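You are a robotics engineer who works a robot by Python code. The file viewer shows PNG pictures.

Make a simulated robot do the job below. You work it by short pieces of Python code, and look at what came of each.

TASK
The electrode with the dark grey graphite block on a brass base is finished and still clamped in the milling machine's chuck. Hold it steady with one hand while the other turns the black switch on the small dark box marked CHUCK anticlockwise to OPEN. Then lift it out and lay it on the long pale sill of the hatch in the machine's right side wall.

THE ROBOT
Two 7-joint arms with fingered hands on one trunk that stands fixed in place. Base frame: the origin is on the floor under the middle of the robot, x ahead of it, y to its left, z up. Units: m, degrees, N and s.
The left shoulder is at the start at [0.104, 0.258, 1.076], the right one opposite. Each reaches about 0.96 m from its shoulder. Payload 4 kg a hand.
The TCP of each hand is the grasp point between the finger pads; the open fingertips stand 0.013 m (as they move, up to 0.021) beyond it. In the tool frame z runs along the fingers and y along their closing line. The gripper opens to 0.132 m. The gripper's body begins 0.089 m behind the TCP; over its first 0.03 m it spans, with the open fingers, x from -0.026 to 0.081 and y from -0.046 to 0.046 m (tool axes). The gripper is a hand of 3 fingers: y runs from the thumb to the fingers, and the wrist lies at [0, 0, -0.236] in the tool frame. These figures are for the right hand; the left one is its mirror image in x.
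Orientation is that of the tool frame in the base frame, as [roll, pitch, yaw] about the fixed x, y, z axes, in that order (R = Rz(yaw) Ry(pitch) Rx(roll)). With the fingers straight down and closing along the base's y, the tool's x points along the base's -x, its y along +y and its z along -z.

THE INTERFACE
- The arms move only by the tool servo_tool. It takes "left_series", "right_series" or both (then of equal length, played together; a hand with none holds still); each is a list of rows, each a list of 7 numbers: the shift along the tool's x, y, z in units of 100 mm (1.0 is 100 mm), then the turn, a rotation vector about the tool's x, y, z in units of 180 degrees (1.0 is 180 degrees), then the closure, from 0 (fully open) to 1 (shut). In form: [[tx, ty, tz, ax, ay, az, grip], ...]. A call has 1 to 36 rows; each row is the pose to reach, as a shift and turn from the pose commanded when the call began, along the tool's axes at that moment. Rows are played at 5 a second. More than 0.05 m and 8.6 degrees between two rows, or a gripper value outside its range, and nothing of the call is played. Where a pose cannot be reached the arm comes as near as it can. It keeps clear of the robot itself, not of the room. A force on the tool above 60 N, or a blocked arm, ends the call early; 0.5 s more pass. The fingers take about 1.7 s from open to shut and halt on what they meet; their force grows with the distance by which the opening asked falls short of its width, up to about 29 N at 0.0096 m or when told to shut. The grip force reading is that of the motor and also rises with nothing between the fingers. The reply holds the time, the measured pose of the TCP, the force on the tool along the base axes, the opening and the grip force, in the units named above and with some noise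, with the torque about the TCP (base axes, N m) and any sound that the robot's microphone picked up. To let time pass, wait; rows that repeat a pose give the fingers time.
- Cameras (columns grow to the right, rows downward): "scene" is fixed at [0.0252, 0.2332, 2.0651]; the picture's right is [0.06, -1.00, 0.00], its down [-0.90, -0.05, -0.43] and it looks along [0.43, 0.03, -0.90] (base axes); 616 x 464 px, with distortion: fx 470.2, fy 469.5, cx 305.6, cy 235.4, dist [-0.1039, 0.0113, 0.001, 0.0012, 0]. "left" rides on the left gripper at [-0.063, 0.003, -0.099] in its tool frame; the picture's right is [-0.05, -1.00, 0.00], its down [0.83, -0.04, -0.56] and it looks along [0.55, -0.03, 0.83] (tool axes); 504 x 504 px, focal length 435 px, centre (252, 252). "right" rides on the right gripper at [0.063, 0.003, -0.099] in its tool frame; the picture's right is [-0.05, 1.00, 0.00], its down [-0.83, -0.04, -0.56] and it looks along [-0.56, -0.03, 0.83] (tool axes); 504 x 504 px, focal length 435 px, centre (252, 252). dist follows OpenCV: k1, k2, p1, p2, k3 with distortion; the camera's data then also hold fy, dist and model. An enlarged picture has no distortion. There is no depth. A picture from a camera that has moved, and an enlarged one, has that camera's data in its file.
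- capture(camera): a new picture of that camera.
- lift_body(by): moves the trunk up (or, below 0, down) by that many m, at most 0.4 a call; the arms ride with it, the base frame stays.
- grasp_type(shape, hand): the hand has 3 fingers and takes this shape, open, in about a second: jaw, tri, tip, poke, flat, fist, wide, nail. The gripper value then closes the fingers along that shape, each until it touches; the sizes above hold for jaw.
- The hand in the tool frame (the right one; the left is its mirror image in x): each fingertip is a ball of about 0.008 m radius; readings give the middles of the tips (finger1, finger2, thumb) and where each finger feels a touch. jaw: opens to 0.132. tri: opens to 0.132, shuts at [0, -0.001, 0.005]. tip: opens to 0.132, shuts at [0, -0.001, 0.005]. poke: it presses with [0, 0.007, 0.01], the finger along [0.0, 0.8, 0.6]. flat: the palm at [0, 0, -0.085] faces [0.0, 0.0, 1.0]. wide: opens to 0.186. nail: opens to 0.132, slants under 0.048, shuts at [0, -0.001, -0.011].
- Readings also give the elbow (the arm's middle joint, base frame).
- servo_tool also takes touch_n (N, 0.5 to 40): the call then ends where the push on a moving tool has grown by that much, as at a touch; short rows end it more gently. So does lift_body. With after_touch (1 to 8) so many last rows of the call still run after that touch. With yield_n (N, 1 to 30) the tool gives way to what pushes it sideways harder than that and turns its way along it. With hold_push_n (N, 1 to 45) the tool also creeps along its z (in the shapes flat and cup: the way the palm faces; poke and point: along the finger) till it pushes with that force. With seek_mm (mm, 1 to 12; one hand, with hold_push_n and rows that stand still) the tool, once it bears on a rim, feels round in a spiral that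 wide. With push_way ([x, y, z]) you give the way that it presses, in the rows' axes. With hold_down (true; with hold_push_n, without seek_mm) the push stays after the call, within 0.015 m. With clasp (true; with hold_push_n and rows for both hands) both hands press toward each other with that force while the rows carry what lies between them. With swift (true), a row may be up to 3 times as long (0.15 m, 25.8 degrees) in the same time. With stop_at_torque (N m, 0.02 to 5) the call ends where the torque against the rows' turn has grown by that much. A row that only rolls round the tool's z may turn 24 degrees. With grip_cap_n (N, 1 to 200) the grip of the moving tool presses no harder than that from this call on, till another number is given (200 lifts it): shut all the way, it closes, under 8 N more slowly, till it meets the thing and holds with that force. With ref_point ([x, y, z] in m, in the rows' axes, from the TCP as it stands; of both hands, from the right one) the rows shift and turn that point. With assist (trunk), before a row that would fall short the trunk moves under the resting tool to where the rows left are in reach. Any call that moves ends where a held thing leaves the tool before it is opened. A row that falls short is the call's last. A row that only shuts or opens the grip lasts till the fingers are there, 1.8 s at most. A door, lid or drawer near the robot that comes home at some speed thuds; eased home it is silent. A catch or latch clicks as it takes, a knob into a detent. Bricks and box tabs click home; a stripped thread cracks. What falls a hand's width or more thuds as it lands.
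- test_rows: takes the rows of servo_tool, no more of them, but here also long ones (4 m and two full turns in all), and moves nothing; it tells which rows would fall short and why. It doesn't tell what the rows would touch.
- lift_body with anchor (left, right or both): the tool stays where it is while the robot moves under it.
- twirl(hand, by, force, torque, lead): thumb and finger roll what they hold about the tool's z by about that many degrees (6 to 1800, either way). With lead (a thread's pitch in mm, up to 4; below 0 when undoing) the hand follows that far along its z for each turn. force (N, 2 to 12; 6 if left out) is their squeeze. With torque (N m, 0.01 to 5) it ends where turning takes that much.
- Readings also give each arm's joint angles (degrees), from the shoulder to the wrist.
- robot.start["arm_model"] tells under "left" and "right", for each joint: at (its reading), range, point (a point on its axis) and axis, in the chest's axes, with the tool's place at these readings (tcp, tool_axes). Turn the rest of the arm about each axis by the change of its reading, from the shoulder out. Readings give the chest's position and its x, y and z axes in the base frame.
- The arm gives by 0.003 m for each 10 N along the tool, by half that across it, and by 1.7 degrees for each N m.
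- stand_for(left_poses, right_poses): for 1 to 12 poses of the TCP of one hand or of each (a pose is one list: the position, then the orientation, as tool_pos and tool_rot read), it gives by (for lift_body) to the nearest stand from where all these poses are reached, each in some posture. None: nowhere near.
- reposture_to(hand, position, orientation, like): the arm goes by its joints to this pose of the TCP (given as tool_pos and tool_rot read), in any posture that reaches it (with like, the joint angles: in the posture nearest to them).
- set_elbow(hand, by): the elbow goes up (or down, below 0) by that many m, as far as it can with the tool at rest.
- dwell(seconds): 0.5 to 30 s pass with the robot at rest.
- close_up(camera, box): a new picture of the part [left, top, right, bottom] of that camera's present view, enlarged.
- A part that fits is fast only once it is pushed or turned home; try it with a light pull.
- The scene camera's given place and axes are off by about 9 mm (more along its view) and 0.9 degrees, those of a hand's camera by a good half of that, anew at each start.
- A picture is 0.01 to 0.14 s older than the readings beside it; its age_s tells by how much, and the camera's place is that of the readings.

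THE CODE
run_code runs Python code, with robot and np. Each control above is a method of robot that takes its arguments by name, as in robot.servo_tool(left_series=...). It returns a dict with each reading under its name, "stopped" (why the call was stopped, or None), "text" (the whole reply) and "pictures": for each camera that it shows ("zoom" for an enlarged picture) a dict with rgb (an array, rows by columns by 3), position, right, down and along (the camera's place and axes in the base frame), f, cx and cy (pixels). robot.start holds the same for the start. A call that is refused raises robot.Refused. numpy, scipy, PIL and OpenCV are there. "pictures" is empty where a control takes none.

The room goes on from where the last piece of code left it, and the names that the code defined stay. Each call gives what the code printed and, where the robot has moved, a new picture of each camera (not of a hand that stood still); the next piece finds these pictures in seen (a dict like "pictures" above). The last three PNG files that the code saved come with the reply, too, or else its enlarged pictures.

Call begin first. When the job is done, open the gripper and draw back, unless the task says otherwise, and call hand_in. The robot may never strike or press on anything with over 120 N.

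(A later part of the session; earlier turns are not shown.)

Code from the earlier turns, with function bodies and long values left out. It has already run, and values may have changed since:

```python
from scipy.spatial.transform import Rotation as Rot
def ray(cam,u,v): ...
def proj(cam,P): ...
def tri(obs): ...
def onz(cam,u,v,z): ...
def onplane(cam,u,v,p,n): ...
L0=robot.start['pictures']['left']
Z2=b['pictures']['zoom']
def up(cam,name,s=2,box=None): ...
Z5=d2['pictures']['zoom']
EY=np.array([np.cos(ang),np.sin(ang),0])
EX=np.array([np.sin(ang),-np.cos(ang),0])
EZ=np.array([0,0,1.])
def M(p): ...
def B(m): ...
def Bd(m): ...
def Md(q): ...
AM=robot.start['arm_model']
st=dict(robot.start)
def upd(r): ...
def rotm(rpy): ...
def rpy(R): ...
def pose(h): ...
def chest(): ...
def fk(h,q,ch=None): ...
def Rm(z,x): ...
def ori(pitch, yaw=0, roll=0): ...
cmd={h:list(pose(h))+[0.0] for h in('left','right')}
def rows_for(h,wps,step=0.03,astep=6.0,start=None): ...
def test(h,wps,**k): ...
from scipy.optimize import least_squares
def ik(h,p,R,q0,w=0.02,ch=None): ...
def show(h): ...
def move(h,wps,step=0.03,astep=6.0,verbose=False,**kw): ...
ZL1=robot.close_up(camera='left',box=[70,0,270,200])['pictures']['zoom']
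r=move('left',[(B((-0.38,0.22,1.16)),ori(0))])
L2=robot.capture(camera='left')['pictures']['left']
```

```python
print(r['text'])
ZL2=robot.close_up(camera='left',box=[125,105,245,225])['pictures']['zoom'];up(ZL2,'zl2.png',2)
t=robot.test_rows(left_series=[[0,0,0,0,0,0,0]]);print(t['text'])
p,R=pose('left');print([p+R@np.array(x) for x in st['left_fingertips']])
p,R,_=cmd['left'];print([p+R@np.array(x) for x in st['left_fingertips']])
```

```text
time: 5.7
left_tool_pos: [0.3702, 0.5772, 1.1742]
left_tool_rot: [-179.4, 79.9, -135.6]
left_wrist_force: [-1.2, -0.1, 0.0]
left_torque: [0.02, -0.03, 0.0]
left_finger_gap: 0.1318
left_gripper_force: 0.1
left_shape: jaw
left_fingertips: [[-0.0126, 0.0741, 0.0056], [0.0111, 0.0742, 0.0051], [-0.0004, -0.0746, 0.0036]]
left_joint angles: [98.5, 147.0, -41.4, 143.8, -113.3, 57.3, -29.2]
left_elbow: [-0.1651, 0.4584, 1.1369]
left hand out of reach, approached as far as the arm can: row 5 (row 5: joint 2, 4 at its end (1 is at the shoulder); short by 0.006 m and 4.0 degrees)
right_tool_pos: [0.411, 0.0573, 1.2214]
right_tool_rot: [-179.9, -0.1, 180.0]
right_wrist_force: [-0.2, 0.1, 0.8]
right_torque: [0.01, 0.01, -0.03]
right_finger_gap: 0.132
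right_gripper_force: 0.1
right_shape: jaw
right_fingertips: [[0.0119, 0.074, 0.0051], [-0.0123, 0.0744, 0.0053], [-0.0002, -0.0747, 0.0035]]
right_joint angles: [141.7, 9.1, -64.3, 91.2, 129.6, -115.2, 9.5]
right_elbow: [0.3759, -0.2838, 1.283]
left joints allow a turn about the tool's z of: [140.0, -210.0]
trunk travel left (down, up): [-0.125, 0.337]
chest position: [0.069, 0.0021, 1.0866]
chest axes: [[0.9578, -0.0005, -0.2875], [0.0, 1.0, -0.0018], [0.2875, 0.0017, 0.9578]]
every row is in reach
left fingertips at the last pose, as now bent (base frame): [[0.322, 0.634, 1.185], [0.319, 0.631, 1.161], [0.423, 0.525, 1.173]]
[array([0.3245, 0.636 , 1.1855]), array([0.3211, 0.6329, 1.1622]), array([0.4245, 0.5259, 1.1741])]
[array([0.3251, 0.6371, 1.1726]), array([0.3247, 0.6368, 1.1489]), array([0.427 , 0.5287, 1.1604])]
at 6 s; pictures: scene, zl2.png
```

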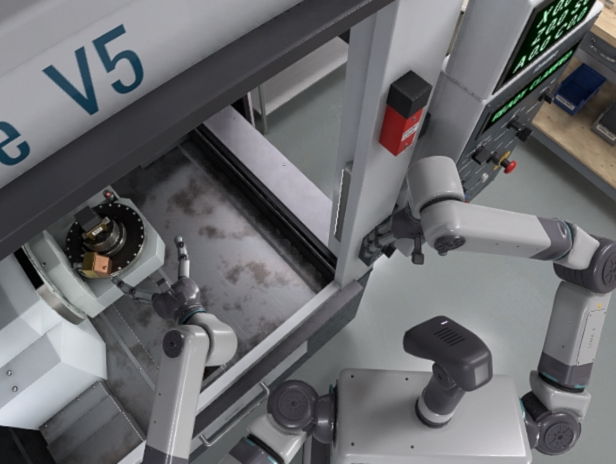

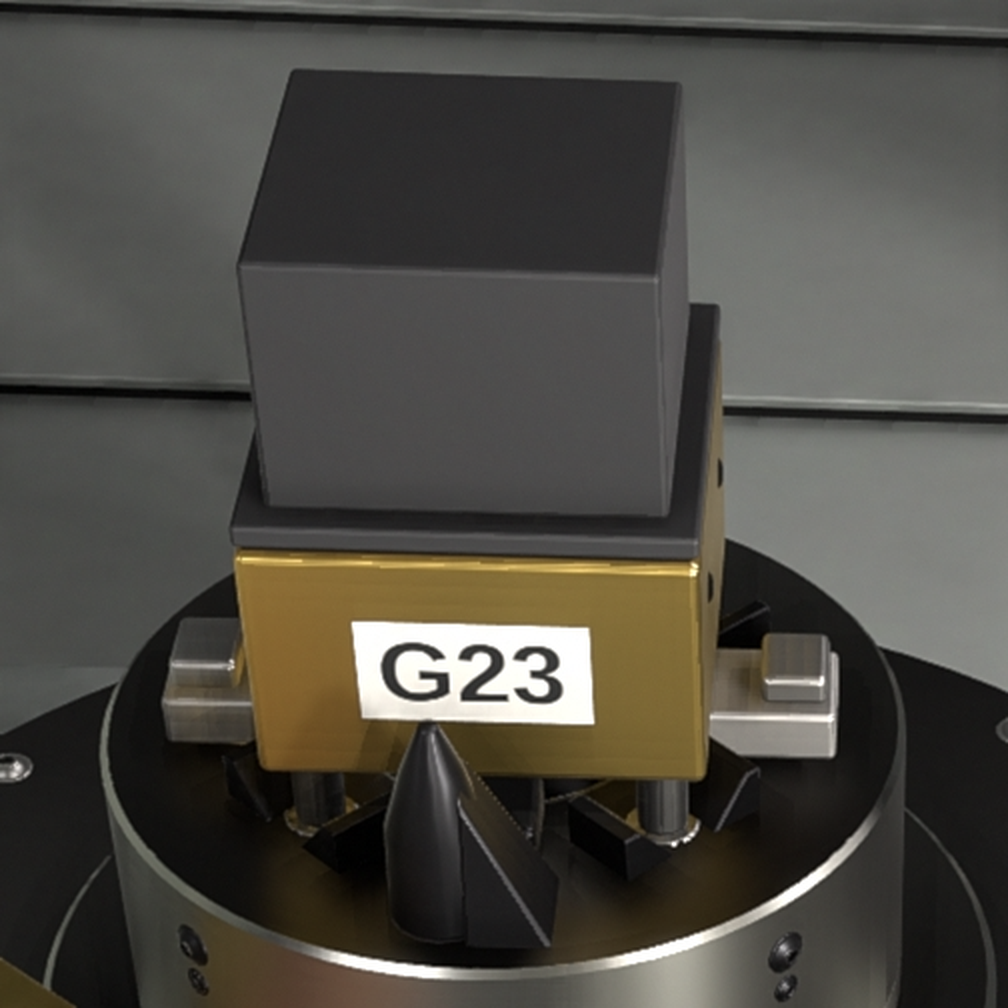

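```python
def sync(h):
    p,R=pose(h);cmd[h]=[p,R,cmd[h][2]]
sync('left')
def move(h,wps,step=0.03,astep=6.0,verbose=False,**kw):
    rows,end=rows_for(h,wps,step,astep)
    assert len(rows)<=36,len(rows)
    r=upd(robot.servo_tool(**{h+'_series':rows},**kw))
    cmd[h]=list(end)
    short='out of reach' in r['text']
    extra=[l for l in r['text'].split('\n') if not l.startswith(('left_','right_','time','chest','trunk travel'))]
    if verbose: print(r['text'])
    else: print('\n'.join(extra))
    if r['stopped'] or short:
        print('STOPPED',r['stopped'],short);sync(h)
    show(h);return r
E={'tbl':((293,70),(276,211)),'tbr':((681,84),(381,142)),'tfr':((659,278),(440,218)),'tfl':((238,263),(335,288)),
'btfl':((236,550),(370,340)),'btfr':((697,562),(490,262)),'bbfl':((261,769),(402,375)),'bbfr':((705,779),(519,297)),
'cone':((428,722),(455,345)),'lugR_tfr':((827,675),(525,241)),'lugR_bfr':((835,755),(540,254))}
for k,(p,q) in E.items():
    P,e=tri([(ZL2,p[0]/2,p[1]/2),(Z5,q[0]/1.5,q[1]/1.5)]);print(k,M(P),e)
for k,(p,q) in {'btfl':((236,550),(423,138)),'btfr':((697,562),(720,146)),'bbfl':((261,769),(448,270)),'bbfr':((705,779),(724,280))}.items():
    P,e=tri([(ZL2,p[0]/2,p[1]/2),(ZL1,q[0]/2,q[1]/2)]);print('LL',k,M(P),e)
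for k,(p,q) in {'cu1':((280,380),(356,467)),'cu2':((400,468),(447,465)),'cu3':((483,642),(529,503)),'cu4':((330,778),(510,602)),'cutip':((395,707),(524,556)),'probe':((992,22),(523,67))}.items():
    P,e=tri([(ZL1,p[0]/2,p[1]/2),(Z5,q[0]/1.5,q[1]/1.5)]);print(k,M(P),e)
```

```text
tbl [-0.4614  0.5091  1.0605] [0.0025, 0.0025]
tbr [-0.4184  0.508   1.0622] [0.0024, 0.0024]
tfr [-0.4176  0.4671  1.0614] [0.0026, 0.0026]
tfl [-0.4606  0.4683  1.0595] [0.0024, 0.0024]
btfl [-0.4641  0.4656  1.0263] [0.0028, 0.0028]
btfr [-0.414   0.461   1.0313] [0.0029, 0.0029]
bbfl [-0.4647  0.4663  0.9962] [0.003, 0.003]
bbfr [-0.4141  0.4616  1.002 ] [0.0033, 0.0033]
cone [-0.4422  0.4505  1.0159] [0.0028, 0.0028]
lugR_tfr [-0.4007  0.4782  1.0055] [0.0028, 0.0028]
lugR_bfr [-0.3996  0.4769  0.9952] [0.0027, 0.0027]
LL btfl [-0.4643  0.4723  1.0227] [0.0013, 0.0013]
LL btfr [-0.4135  0.4747  1.0225] [0.0012, 0.0012]
LL bbfl [-0.4654  0.4762  0.9898] [0.0014, 0.0014]
LL bbfr [-0.4135  0.4749  0.9924] [0.0016, 0.0016]
cu1 [-0.4998  0.4572  0.9774] [0.0023, 0.0023]
cu2 [-0.4722  0.4283  0.9889] [0.0024, 0.0024]
cu3 [-0.4593  0.4121  0.9614] [0.0023, 0.0023]
cu4 [-0.4879  0.3915  0.9446] [0.0019, 0.0019]
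cutip [-0.4712  0.3891  0.9712] [0.0026, 0.0026]
probe [-0.365   0.5731  0.9697] [0.0001, 0.0001]
at 6 s; pictures: none, as the robot has not moved
```

```python
wp=[(B((-0.22,0.27,1.15)),ori(10,-50))]
t=test('left',wp)
if 'every row is in reach' in t['text']:
    r=move('left',wp)
    L3=robot.capture(camera='left')['pictures']['left'];up(L3,'l3.png',2)
```

```text
9 every row is in reach
left fingertips at the last pose, as now bent (base frame): [[0.533, 0.572, 1.161], [0.529, 0.572, 1.137], [0.514, 0.424, 1.149]]
left joints allow a turn about the tool's z of: [70.0, -360.0]
left M [-0.2206  0.2692  1.151 ] z [ 0.7528  0.6345 -0.1753] x [-0.1371 -0.1094 -0.9845] F [-0.1985 -0.7814 -0.5   ] T [ 0.0005 -0.0283 -0.03  ] gap 0.1318 gf 0.1
   q [116.9, 124.5, -78.4, 124.3, -72.5, 30.4, -100.7] elbow [-0.664  -0.1103  1.0528] err 0.0014 0.29 t 8.0
at 8 s; pictures: scene, left, l3.png
```

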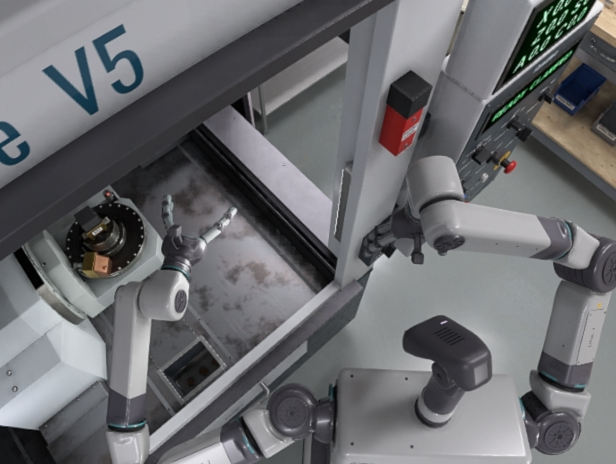

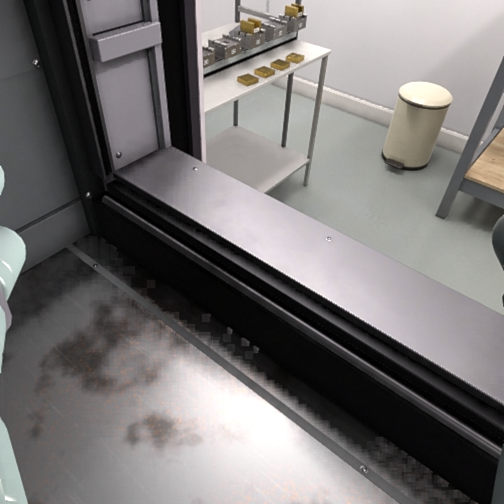

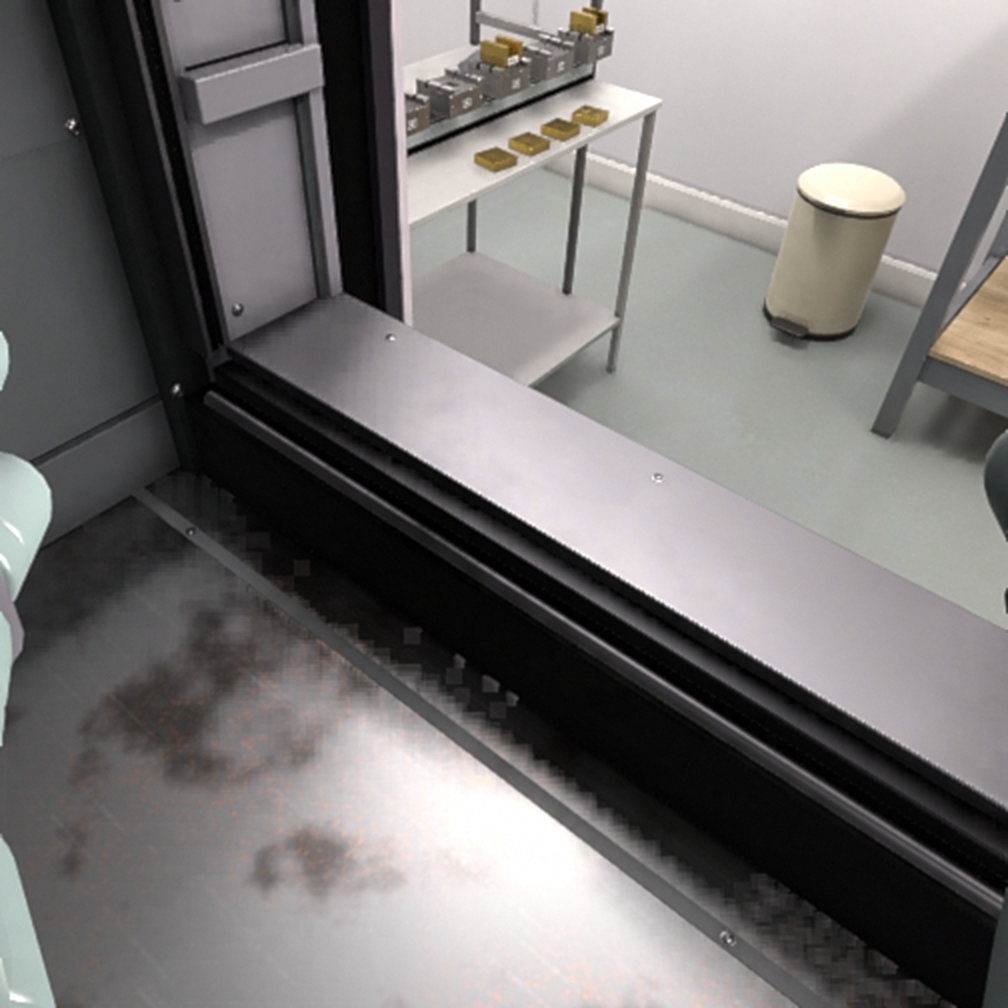

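```python
for p,q in [((391,338),(205,116)),((658,478),(297,205))]:
    P,e=tri([(L3,p[0]/2,p[1]/2),(Z2,*q)]);print(M(P),e)
zs=M(P)[2]
for uv in [(228,347),(345,295),(1006,622),(1006,803),(600,570),(700,455)]:
    print(uv,M(onz(L3,uv[0]/2,uv[1]/2,zs)))
print([M(onz(Z2,u,v,zs)) for u,v in [(143,123),(195,91),(388,275),(380,362)]])
wp=[(B((-0.22,0.27,1.2)),ori(0,-50,-90))]
t=test('left',wp,astep=8)
wp2=[(B((-0.22,0.27,1.2)),ori(0,-50,-90)),(B((-0.22,0.27,1.2)),ori(0,-50,-178))]
t=test('left',wp2,astep=8)
```

```text
[0.1039 0.6401 0.8515] [0.0011, 0.0011]
[0.1089 0.3969 0.8521] [0.0025, 0.0025]
(228, 347) [0.0095 0.7185 0.8521]
(345, 295) [0.1211 0.713  0.8521]
(1006, 622) [0.1449 0.1865 0.8521]
(1006, 803) [0.0305 0.1505 0.8521]
(600, 570) [0.0187 0.3802 0.8521]
(700, 455) [0.1499 0.3916 0.8521]
[array([0.0142, 0.6955, 0.8521]), array([0.1238, 0.6938, 0.8521]), array([0.1334, 0.1999, 0.8521]), array([0.0244, 0.0966, 0.8521])]
12 every row is in reach
left fingertips at the last pose, as now bent (base frame): [[0.524, 0.51, 1.126], [0.522, 0.487, 1.126], [0.522, 0.498, 1.275]]
23 every row is in reach
left fingertips at the last pose, as now bent (base frame): [[0.516, 0.425, 1.185], [0.515, 0.424, 1.209], [0.53, 0.573, 1.202]]
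at 8 s; pictures: scene
```

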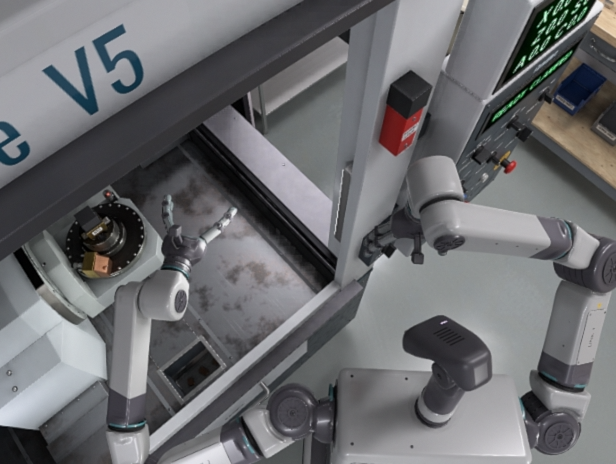

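```python
r=move('left',[(B((-0.22,0.27,1.17)),ori(10,-50,-90)),(B((-0.22,0.27,1.17)),ori(15,-50,-178))],astep=8)
L4=robot.capture(camera='left')['pictures']['left'];up(L4,'l4.png',1.5)
wp=[(B((-0.27,0.27,1.17)),ori(20,15,-178))]
t=test('left',wp)
```

```text
left joints allow a turn about the tool's z of: [250.0, -190.0]
left M [-0.2215  0.2678  1.1702] z [ 0.7388  0.6219 -0.2596] x [0.2231 0.1378 0.965 ] F [-0.0522 -1.0617 -1.1   ] T [ 0.    0.   -0.02] gap 0.1318 gf 0.1
   q [75.5, 138.6, -57.5, 128.6, -15.9, 13.6, 35.9] elbow [-0.6469 -0.167   1.2077] err 0.0026 0.2 t 13.2
11 every row is in reach
left fingertips at the last pose, as now bent (base frame): [[0.546, 0.497, 1.154], [0.551, 0.503, 1.177], [0.421, 0.577, 1.171]]
at 13 s; pictures: scene, left, l4.png
```

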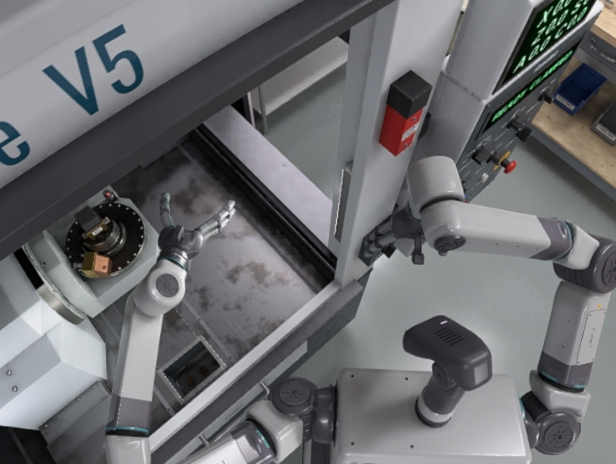

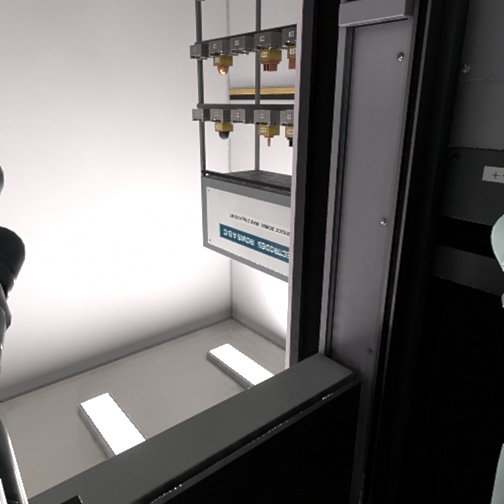

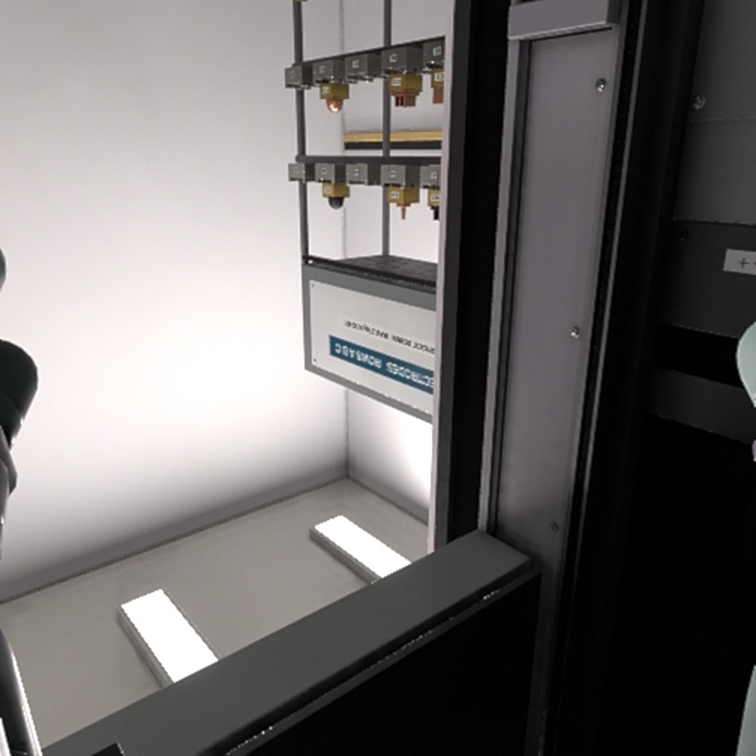

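```python
print(M(onplane(L4,530/1.5,562/1.5,B((0,0.71,0)),EY)),M(onplane(L4,482/1.5,530/1.5,B((0,0.71,0)),EY)),M(onplane(L4,230/1.5,755/1.5,B((0.02,0.71,0)),EX)))
r=move('left',wp)
L5=robot.capture(camera='left')['pictures']['left'];up(L5,'l5.png',2)
```

```text
[0.044  0.71   1.5413] [0.112  0.71   1.5349] [0.02   0.3437 1.5256]
left joints allow a turn about the tool's z of: [350.0, -10.0]
left M [-0.2699  0.2688  1.1707] z [-0.2436  0.908  -0.3407] x [-0.0576  0.3371  0.9397] F [0.774  0.2257 0.2   ] T [-0.0065 -0.0355  0.    ] gap 0.1318 gf 0.0
   q [43.5, 121.2, 4.3, 127.5, -117.8, 94.9, 172.6] elbow [-0.5808 -0.0314  1.2475] err 0.0014 0.21 t 16.1
at 16 s; pictures: scene, left, l5.png
```

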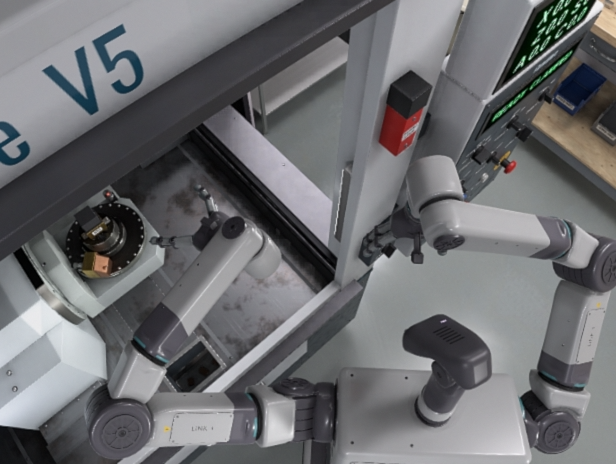

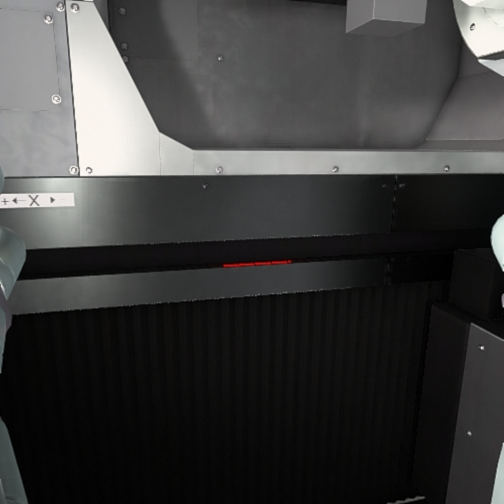

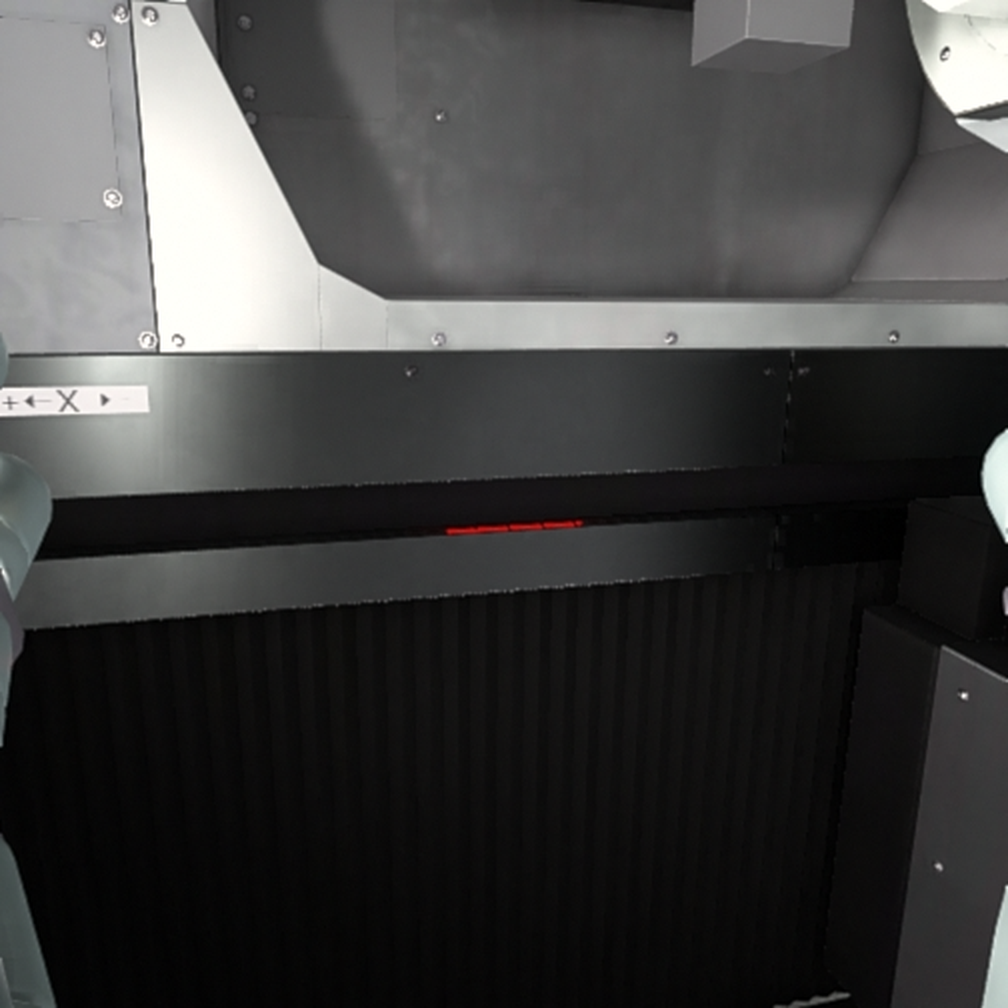

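```python
wp=[(B((-0.33,0.29,1.17)),ori(30,5,-90)),(B((-0.40,0.31,1.16)),ori(35,0,0))]
t=test('left',wp,astep=8)
if 'every row is in reach' in t['text']:
    r=move('left',wp,astep=8)
q=np.array(st['left_joint angles'])
qg,e=ik('left',B((-0.439,0.485,1.025)),ori(45),q);print('grip',qg,e,M(fk('left',qg)[2][3]))
rng=np.random.default_rng(0)
for yaw in(0,-20):
  for i in range(8):
    q0=np.array([90,90,-30,70,0,0,0])+np.r_[0,0,0,0,rng.uniform(-150,150),rng.uniform(-100,100),rng.uniform(-160,160)]
    qq,e=ik('left',B((0.078,0.42,0.877)),ori(45,yaw,180),q0,w=0.005)
    if e<0.1: print(yaw,np.round(qq),M(fk('left',qq)[2][3]))
```

```text
24 left hand would fall short: row 24 (row 24: joint 6, 7 at its end (1 is at the shoulder); short by 0.001 m and 126.0 degrees; another posture of the arm reaches the last pose; with assist the robot looks for a place from which the rows are in reach)
left fingertips at the last pose, as now bent (base frame): [[0.378, 0.717, 1.167], [0.368, 0.707, 1.147], [0.476, 0.604, 1.158]]
grip [  89.3507   -7.8254  102.3103  110.8412 -164.       57.5873  172.    ] 21.185702128897248 [-0.0991  0.0256  0.9688]
0 [ 69.  22. -37.  74.   2. -91. -27.] [-0.2261  0.0758  0.9015]
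0 [  85.   36.  -51.   69. -157.   87.  152.] [-0.2738  0.128   0.9896]
0 [ 91.  39. -78.  80.  33. -85.  -4.] [-0.2835  0.1338  1.0069]
0 [ 98.  41. -89.  81.  39. -82.  -0.] [-0.2875  0.1392  1.036 ]
0 [  81.   34.  -42.   71. -163.   88.  148.] [-0.2676  0.1203  0.9683]
0 [  83.   35.  -48.   70. -159.   87.  151.] [-0.2717  0.1253  0.9814]
-20 [ 60.   0.  18.  85. 164.  81.  92.] [-0.1667 -0.0052  0.8491]
-20 [ 71.  40. -49.  87.  24. -79. -32.] [-0.3123  0.1129  0.9337]
-20 [ 82.  46. -67.  88.  33. -74. -24.] [-0.3329  0.1317  0.9821]
-20 [  99.   49.  -77.   74. -132.   66.  144.] [-0.3351  0.1439  1.0507]
-20 [ 67.  35. -40.  86.  19. -81. -38.] [-0.2952  0.0984  0.9088]
-20 [ 78.  44. -60.  88.  30. -76. -27.] [-0.3268  0.1259  0.964 ]
-20 [ 94.  50. -83.  89.  39. -69. -17.] [-0.3416  0.141   1.0254]
at 16 s; pictures: scene
```

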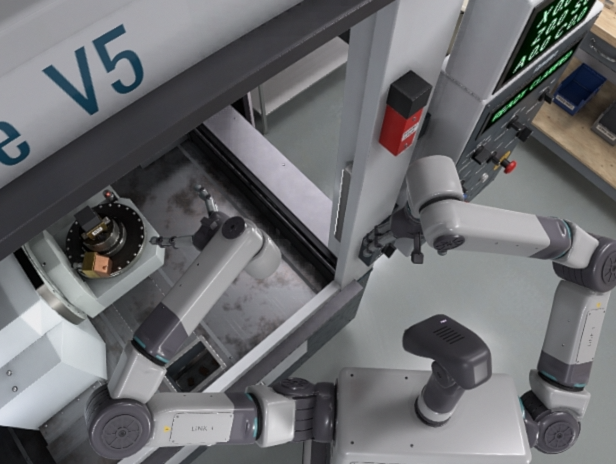

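```python
def rows_for(h,wps,step=0.03,astep=6.0,start=None):
    p0,R0_,g0=start or cmd[h]
    rows=[];pp,Rp,gp=p0,R0_,g0;last=np.zeros(3)
    for w in wps:
        p,R=w[0],w[1];g=w[2] if len(w)>2 and w[2] is not None else gp
        rv=Rot.from_matrix(Rp.T@R).as_rotvec()
        n=max(1,int(np.ceil(max(np.linalg.norm(p-pp)/step,np.degrees(np.linalg.norm(rv))/astep)-1e-9)))
        for i in range(1,n+1):
            t=i/n;pi=pp+(p-pp)*t;Ri=Rp@Rot.from_rotvec(rv*t).as_matrix()
            v=Rot.from_matrix(R0_.T@Ri).as_rotvec();nv=np.linalg.norm(v)
            if nv>1:
                v2=v*(1-2*np.pi/nv)
                if np.linalg.norm(v2-last)<np.linalg.norm(v-last): v=v2
            last=v
            rows.append([float(x) for x in list(R0_.T@(pi-p0)*10)+list(v/np.pi)+[gp+(g-gp)*t]])
        pp,Rp,gp=p,R,g
    return rows,(pp,Rp,gp)
def go(h,wps,step=0.03,astep=6.0,**kw):
    rows,_=rows_for(h,wps,step,astep)
    t=robot.test_rows(**{h+'_series':rows})
    if 'every row is in reach' not in t['text']:
        print('NOT MOVED',t['text']);raise RuntimeError('unreachable')
    return move(h,wps,step,astep,**kw)
r=go('left',[(B((-0.33,0.29,1.17)),ori(30,5,-90))],astep=8)
r=go('left',[(B((-0.42,0.36,1.12)),ori(25,0,0))],astep=8)
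L6=robot.capture(camera='left')['pictures']['left'];up(L6,'l6.png',2)
```

```text
left joints allow a turn about the tool's z of: [230.0, -110.0]
left M [-0.3315  0.2897  1.1686] z [-0.0762  0.8609 -0.503 ] x [ 0.9962  0.0872 -0.0017] F [-0.1389 -0.1439 -0.1   ] T [-0.0146  0.028   0.03  ] gap 0.1318 gf 0.1
   q [66.8, 131.2, -22.2, 121.9, -101.2, 72.0, 62.4] elbow [-0.6267 -0.121   1.2374] err 0.0021 0.22 t 19.0
left joints allow a turn about the tool's z of: [140.0, -230.0]
left M [-0.4194  0.3586  1.1198] z [-0.007   0.9085 -0.4179] x [ 0.     -0.4179 -0.9085] F [-0.3572  0.2059  0.2   ] T [-0.0278 -0.0288  0.    ] gap 0.1318 gf 0.0
   q [77.3, 136.1, -48.2, 117.5, -108.3, 46.9, -38.3] elbow [-0.6496 -0.1572  1.2011] err 0.0015 0.5 t 21.9
at 22 s; pictures: scene, left, l6.png
```

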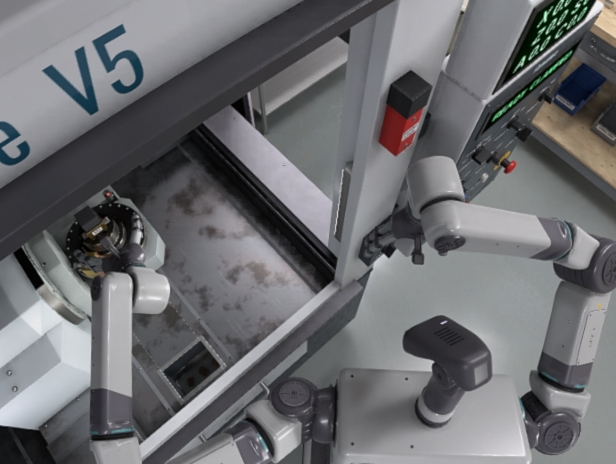

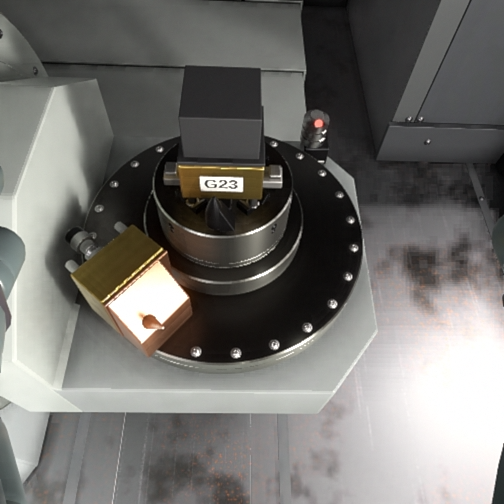

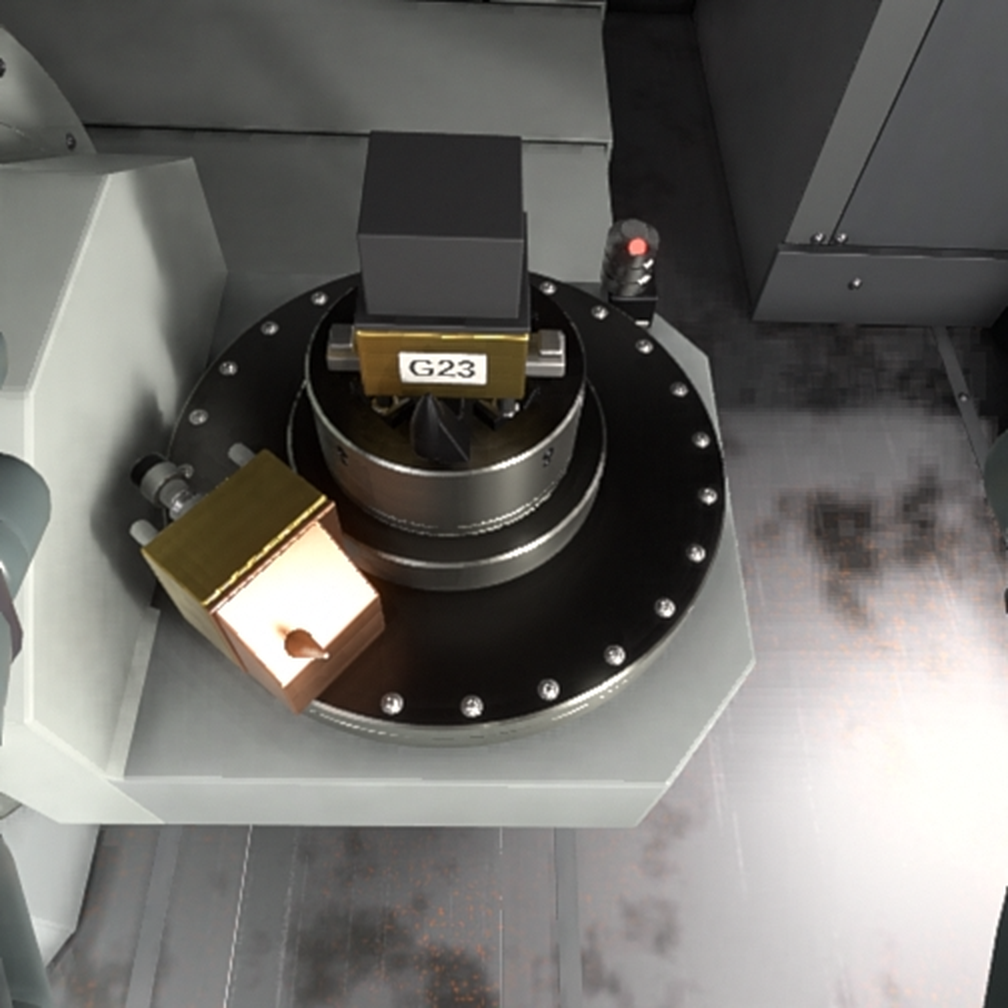

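```python
ZL6=robot.close_up(camera='left',box=[135,55,315,235])['pictures']['zoom'];up(ZL6,'zl6.png',2)
r=go('left',[(B((-0.35,0.42,1.10)),ori(20,45,0))])
L7=robot.capture(camera='left')['pictures']['left']
u,v=proj(L7,B((-0.439,0.489,1.02)));print(u,v)
ZL7=robot.close_up(camera='left',box=[int(u-110),max(0,int(v-110)),int(u+110),max(0,int(v-110))+220])['pictures']['zoom'];up(ZL7,'zl7.png',2)
```

```text
left joints allow a turn about the tool's z of: [190.0, -180.0]
left M [-0.3483  0.4193  1.1001] z [-0.6666  0.6632 -0.3403] x [ 0.2448 -0.2364 -0.9403] F [0.3424 0.6425 0.    ] T [ 0.0149 -0.0422 -0.01  ] gap 0.1318 gf 0.1
   q [4.1, 113.5, 20.8, 97.9, -136.8, 104.8, 2.2] elbow [-0.5115  0.0611  1.21  ] err 0.0019 0.38 t 24.1
221.83796763850452 165.6519252818182
at 24 s; pictures: scene, left, zl6.png, zl7.png
```

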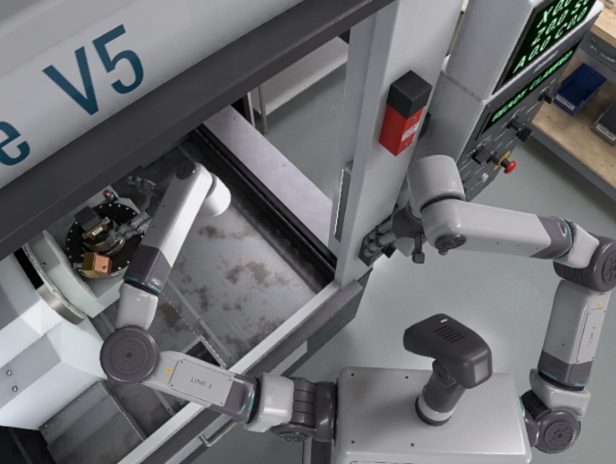

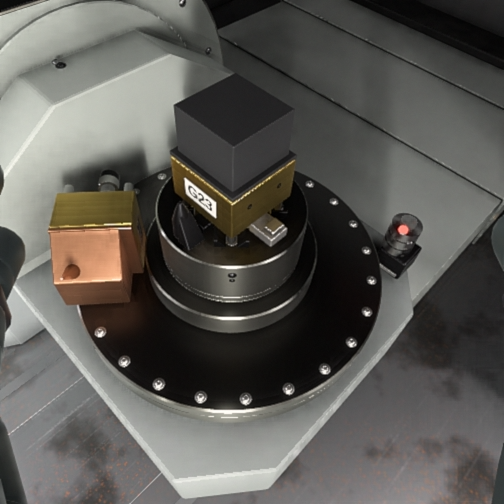

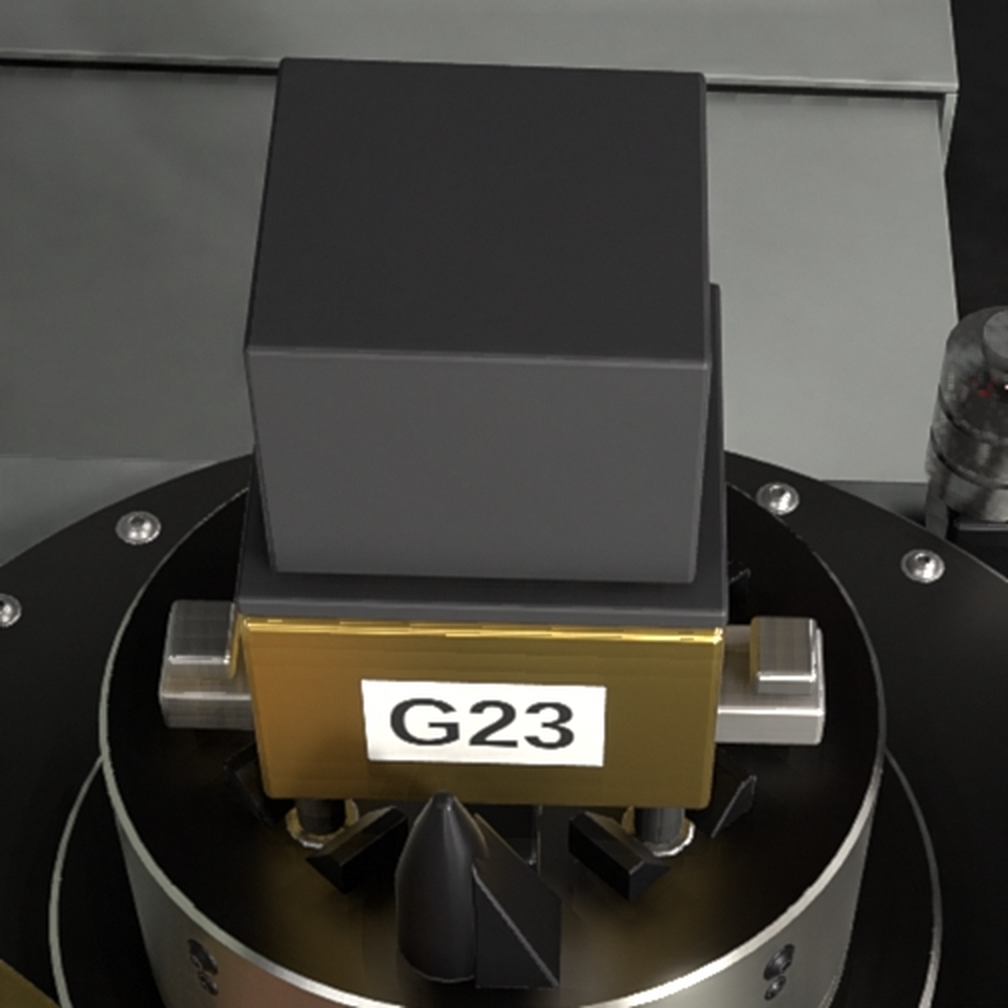

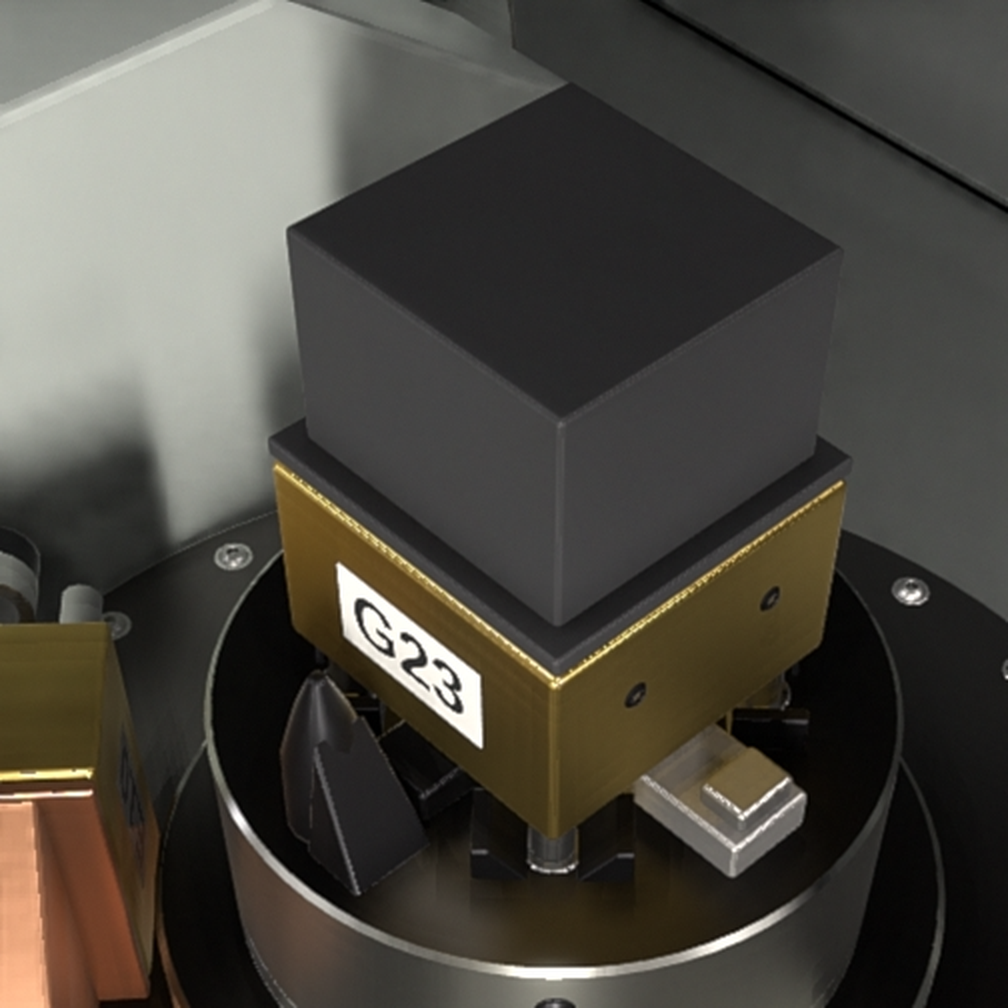

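```python
obs={
'tbl':[(ZL2,293,70),(ZL6,281,59),(ZL7,571,83),(L5,775,71)],
'tbr':[(ZL2,681,84),(ZL6,704,73),(ZL7,843,250),(L5,692,66)],
'tfr':[(ZL2,659,278),(ZL6,708,364),(ZL7,562,420),(L5,748,38)],
'tfl':[(ZL2,238,263),(ZL6,246,349),(ZL7,288,230),(L5,850,46)],
'btfl':[(ZL2,236,550),(ZL6,242,618),(ZL7,274,463),(ZL1,423,138)],
'btfr':[(ZL2,697,562),(ZL6,723,628),(ZL7,556,683),(ZL1,720,146)],
'bbfl':[(ZL2,261,769),(ZL6,268,797),(ZL7,295,632),(ZL1,448,270)],
'bbfr':[(ZL2,705,779),(ZL6,711,807),(ZL7,554,838),(ZL1,724,280)],
'ptbr':[(ZL2,719,305),(ZL6,720,285),(ZL7,852,460)],
'cone':[(ZL2,428,722),(ZL6,443,795),(ZL7,319,672),(ZL1,553,258)],
'lugtfr':[(ZL2,827,675),(ZL6,815,678),(ZL7,742,815)],
'lugtbr':[(ZL2,828,636),(ZL6,815,620),(ZL7,792,780)],
'lugtfl':[(ZL2,765,674),(ZL6,757,676),(ZL7,702,783)],
'lugbfr':[(ZL2,835,757),(ZL6,821,743),(ZL7,733,876)],
'scr':[(ZL6,777,497),(ZL7,910,591),(ZL1,825,117)],
'lab_tl':[(ZL2,352,621),(ZL6,362,680),(ZL7,336,561),(ZL1,500,181)],
'lab_br':[(ZL2,594,724),(ZL6,603,767),(ZL7,482,747),(ZL1,655,247)],
}
def corr(cam,x):
    A=np.column_stack([cam['right'],cam['down'],cam['along']])
    A2=A@Rot.from_rotvec(x[3:6]).as_matrix()
    c={k:v for k,v in cam.items()};c['position']=np.array(cam['position'])+A@x[:3];c['right'],c['down'],c['along']=A2.T
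    return c
def BA(obs,sc=2,sig=1.0):
    ks=list(obs);P0=np.array([tri([(c,u/sc,v/sc) for c,u,v in obs[k]])[0] for k in ks])
    def f(x):
        res=[x[:3]/0.003,x[3:6]/np.radians(0.35)]
        for i,k in enumerate(ks):
            P=x[6+3*i:9+3*i]
            for c,u,v in obs[k]:
                o,d=ray(corr(c,x[:6]),u/sc,v/sc);res.append(np.cross(P-o,d)/(0.001*sig))
        return np.concatenate(res)
    s=least_squares(f,np.r_[np.zeros(6),P0.ravel()])
    print('cam',s.x[:3],np.degrees(s.x[3:6]),'rms',np.sqrt(np.mean(s.fun[6:]**2))*sig)
    out={}
    for i,k in enumerate(ks):
        out[k]=s.x[6+3*i:9+3*i];print(k,M(P0[i]),M(out[k]))
    return s.x[:6],out
xl,EP=BA(obs)
```

```text
cam [-0.0026  0.0015  0.0008] [-0.0384  0.3154  0.8208] rms 1.120398537329185
tbl [-0.4606  0.5231  1.0525] [-0.4586  0.5186  1.0547]
tbr [-0.4168  0.5217  1.0542] [-0.4152  0.5165  1.0562]
tfr [-0.4157  0.4772  1.0546] [-0.4148  0.4733  1.0563]
tfl [-0.4596  0.4766  1.0538] [-0.4582  0.4731  1.0558]
btfl [-0.463   0.4718  1.0226] [-0.4618  0.4705  1.0224]
btfr [-0.4122  0.4725  1.0239] [-0.4113  0.4707  1.0233]
bbfl [-0.4631  0.4718  0.993 ] [-0.462   0.4704  0.993 ]
bbfr [-0.412   0.4724  0.9945] [-0.4112  0.4706  0.9941]
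ptbr [-0.4125  0.522   1.0274] [-0.4115  0.5204  1.0263]
cone [-0.4413  0.4602  1.0095] [-0.4405  0.4588  1.0092]
lugtfr [-0.3981  0.4922  0.9955] [-0.3978  0.4904  0.9945]
lugtbr [-0.3983  0.5017  0.9948] [-0.3978  0.5     0.9938]
lugtfl [-0.4053  0.4922  0.9953] [-0.4049  0.4905  0.9944]
lugbfr [-0.3968  0.4906  0.9851] [-0.3965  0.4888  0.9842]
scr [-0.402   0.5234  0.9972] [-0.4004  0.5211  0.9967]
lab_tl [-0.4508  0.471   1.015 ] [-0.4497  0.4696  1.0147]
lab_br [-0.4244  0.4715  1.002 ] [-0.4236  0.4698  1.0016]
at 24 s; pictures: none, as the robot has not moved
```

```python
obs.pop('scr')
xl,EP=BA(obs,sig=0.5)
```

```text
cam [-0.0025 -0.0006  0.0025] [-0.2638  0.2343  1.1425] rms 0.3403000117289081
tbl [-0.4606  0.5231  1.0525] [-0.4578  0.5179  1.0558]
tbr [-0.4168  0.5217  1.0542] [-0.4149  0.5157  1.0571]
tfr [-0.4157  0.4772  1.0546] [-0.4147  0.4733  1.0571]
tfl [-0.4596  0.4766  1.0538] [-0.4576  0.4732  1.0568]
btfl [-0.463   0.4718  1.0226] [-0.4612  0.4707  1.0233]
btfr [-0.4122  0.4725  1.0239] [-0.4111  0.4706  1.024 ]
bbfl [-0.4631  0.4718  0.993 ] [-0.4615  0.4706  0.994 ]
bbfr [-0.412   0.4724  0.9945] [-0.4112  0.4705  0.9948]
ptbr [-0.4125  0.522   1.0274] [-0.4114  0.52    1.027 ]
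cone [-0.4413  0.4602  1.0095] [-0.4402  0.459   1.01  ]
lugtfr [-0.3981  0.4922  0.9955] [-0.398   0.4903  0.9953]
lugtbr [-0.3983  0.5017  0.9948] [-0.398   0.4998  0.9946]
lugtfl [-0.4053  0.4922  0.9953] [-0.4051  0.4904  0.9952]
lugbfr [-0.3968  0.4906  0.9851] [-0.3968  0.4887  0.985 ]
lab_tl [-0.4508  0.471   1.015 ] [-0.4493  0.4697  1.0155]
lab_br [-0.4244  0.4715  1.002 ] [-0.4234  0.4698  1.0024]
at 24 s; pictures: none, as the robot has not moved
```

```python
EC=np.array([-0.4363,0.4953,1.0155])
Rg=ori(45,0,0)
Pg=B(EC)-0.004*Rg[:,2]
r=go('left',[(B((-0.40,0.39,1.12)),ori(35,15,0)),(Pg-0.13*Rg[:,2],Rg)])
for roll in (45,0,-45,135,180,225):
  seenq=[]
  for i in range(10):
    q0=np.array(st['right_joint angles'])+np.r_[rng.uniform(-60,20),rng.uniform(0,60),rng.uniform(-30,90),0,rng.uniform(-250,20),rng.uniform(0,200),rng.uniform(-160,160)]
    qq,e=ik('right',B((0.09,-0.07,0.965)),ori(0,0,roll),q0,w=0.005)
    if e<0.1: print(roll,np.round(qq),M(fk('right',qq)[2][3]))
```

```text
left joints allow a turn about the tool's z of: [110.0, -230.0]
left M [-0.4381  0.3977  1.1119] z [-0.004   0.7096 -0.7046] x [-0.0012 -0.7046 -0.7096] F [-0.2059 -0.3572 -0.8   ] T [ 0.0213 -0.0067  0.01  ] gap 0.1318 gf 0.1
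   q [73.9, 121.8, -41.2, 96.0, -92.2, 67.2, -60.6] elbow [-0.6364 -0.0766  1.1828] err 0.0037 0.31 t 26.6
45 [ 13.  19. -49. 144. -11. -39. -26.] [ 0.1019 -0.6158  0.7476]
45 [  92.   50. -111.  139.  -42.  -52.   62.] [ 0.3678 -0.5563  1.004 ]
45 [  88.   50. -108.  139.  -42.  -50.   60.] [ 0.3647 -0.5614  0.9911]
45 [  93.   50. -113.  139.  -42.  -52.   63.] [ 0.369  -0.554   1.0095]
45 [  83.   51. -104.  139.  -42.  -49.   57.] [ 0.3601 -0.5674  0.9755]
45 [ 61.  49. -85. 139. -39. -44.  41.] [ 0.3266 -0.5922  0.9043]
45 [ 118.   42. -134.  139.  -42.  -60.   80.] [ 0.3713 -0.5108  1.1072]
45 [ 13.  19. -49. 144. -11. -39. -26.] [ 0.1019 -0.6158  0.7476]
45 [ 117.   43. -133.  139.  -42.  -60.   79.] [ 0.372  -0.5128  1.1029]
0 [ 16.  23. -51. 143. -14. -38. -64.] [ 0.1285 -0.6181  0.7547]
0 [ 104.   47. -122.  139.  -43.  -55.   25.] [ 0.3741 -0.5372  1.0496]
0 [  92.   50. -112.  139.  -42.  -52.   17.] [ 0.3682 -0.5556  1.0056]
0 [ 19.  26. -52. 143. -17. -38. -59.] [ 0.1461 -0.6191  0.7605]
0 [  94.   50. -113.  139.  -42.  -52.   18.] [ 0.3694 -0.5531  1.0119]
0 [ 67.  50. -90. 139. -40. -45.   1.] [ 0.3379 -0.5858  0.9237]
0 [  28.   34.  -32.  143. -163.   38.  112.] [ 0.2189 -0.619   0.7967]
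-45 [ 24.  31. -56. 142. -22. -38. -93.] [ 0.1863 -0.6196  0.7779]
-45 [ 66.  50. -88. 139. -39. -45. -45.] [ 0.3346 -0.5879  0.9176]
-45 [  81.   51. -102.  139.  -41.  -49.  -35.] [ 0.3579 -0.5698  0.9691]
-45 [ 77.  51. -98. 139. -41. -47. -38.] [ 0.352  -0.5756  0.9534]
-45 [  28.   35.  -33.  143. -164.   38.   68.] [ 0.2231 -0.6188  0.7994]
-45 [  88.   50. -108.  139.  -42.  -50.  -30.] [ 0.3646 -0.5614  0.9909]
-45 [  16.   22.  -50.  144.  -14.  -38. -111.] [ 0.1221 -0.6176  0.7528]
135 [ 46.  45. -72. 140. -34. -40. 117.] [ 0.2865 -0.6069  0.8525]
135 [ 66.  50. -89. 139. -39. -45. 135.] [ 0.3359 -0.5871  0.92  ]
135 [ 20.  27. -53. 143. -18. -38.  78.] [ 0.1552 -0.6194  0.764 ]
135 [  28.   34.  -32.  143. -164.   38. -113.] [ 0.2198 -0.619   0.7973]
135 [  28.   35.  -33.  143. -164.   38. -112.] [ 0.2232 -0.6188  0.7995]
135 [  18.   25.  -26.  141. -155.   38. -131.] [ 0.1556 -0.6184  0.7639]
135 [  88.   50. -108.  139.  -42.  -50.  150.] [ 0.3646 -0.5616  0.9907]
135 [ 37.  40. -65. 141. -30. -39. 107.] [ 0.253  -0.6139  0.8212]
180 [  28.   35.  -33.  143. -164.   38.  -67.] [ 0.2231 -0.6188  0.7995]
180 [ 56.  48. -80. 139. -37. -43. 172.] [ 0.3148 -0.5975  0.8867]
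180 [  28.   35.  -33.  143. -164.   38.  -67.] [ 0.2231 -0.6188  0.7995]
180 [  78.   51.  -99.  139.  -41.  -48. -172.] [ 0.3534 -0.5743  0.9569]
180 [ 134.   32. -147.  139.  -40.  -68. -131.] [ 0.3448 -0.4685  1.1888]
180 [ -48.  147.   34.  139.  -41.  -67. -133.] [ 0.3493 -0.4736  1.1796]
180 [ 27.  33. -57. 142. -24. -38. 136.] [ 0.2007 -0.6191  0.7855]
180 [ -48.  147.   34.  139.  -41.  -67. -133.] [ 0.3493 -0.4736  1.1796]
225 [  28.   35.  -33.  143. -164.   38.  -22.] [ 0.2231 -0.6188  0.7995]
225 [  86.   50. -107.  139.  -42.  -50. -121.] [ 0.3633 -0.5633  0.9861]
225 [  24.   31.  -29.  142. -160.   38.  -30.] [ 0.1938 -0.6196  0.7818]
225 [ 13.  19. -49. 144. -11. -39. 154.] [ 0.1017 -0.6158  0.7476]
225 [   9.   13.  -21.  140. -147.   40.  -61.] [ 0.074 -0.609  0.742]
225 [  28.   35.  -33.  143. -164.   38.  -22.] [ 0.2231 -0.6188  0.7995]
225 [  65.   50.  -88.  139.  -39.  -45. -136.] [ 0.3332 -0.5886  0.9153]
225 [ 22.  29. -54. 142. -20. -38. 172.] [ 0.1686 -0.6197  0.7696]
225 [ 13.  19. -49. 144. -11. -39. 154.] [ 0.1018 -0.6158  0.7476]
at 27 s; pictures: scene, left
```

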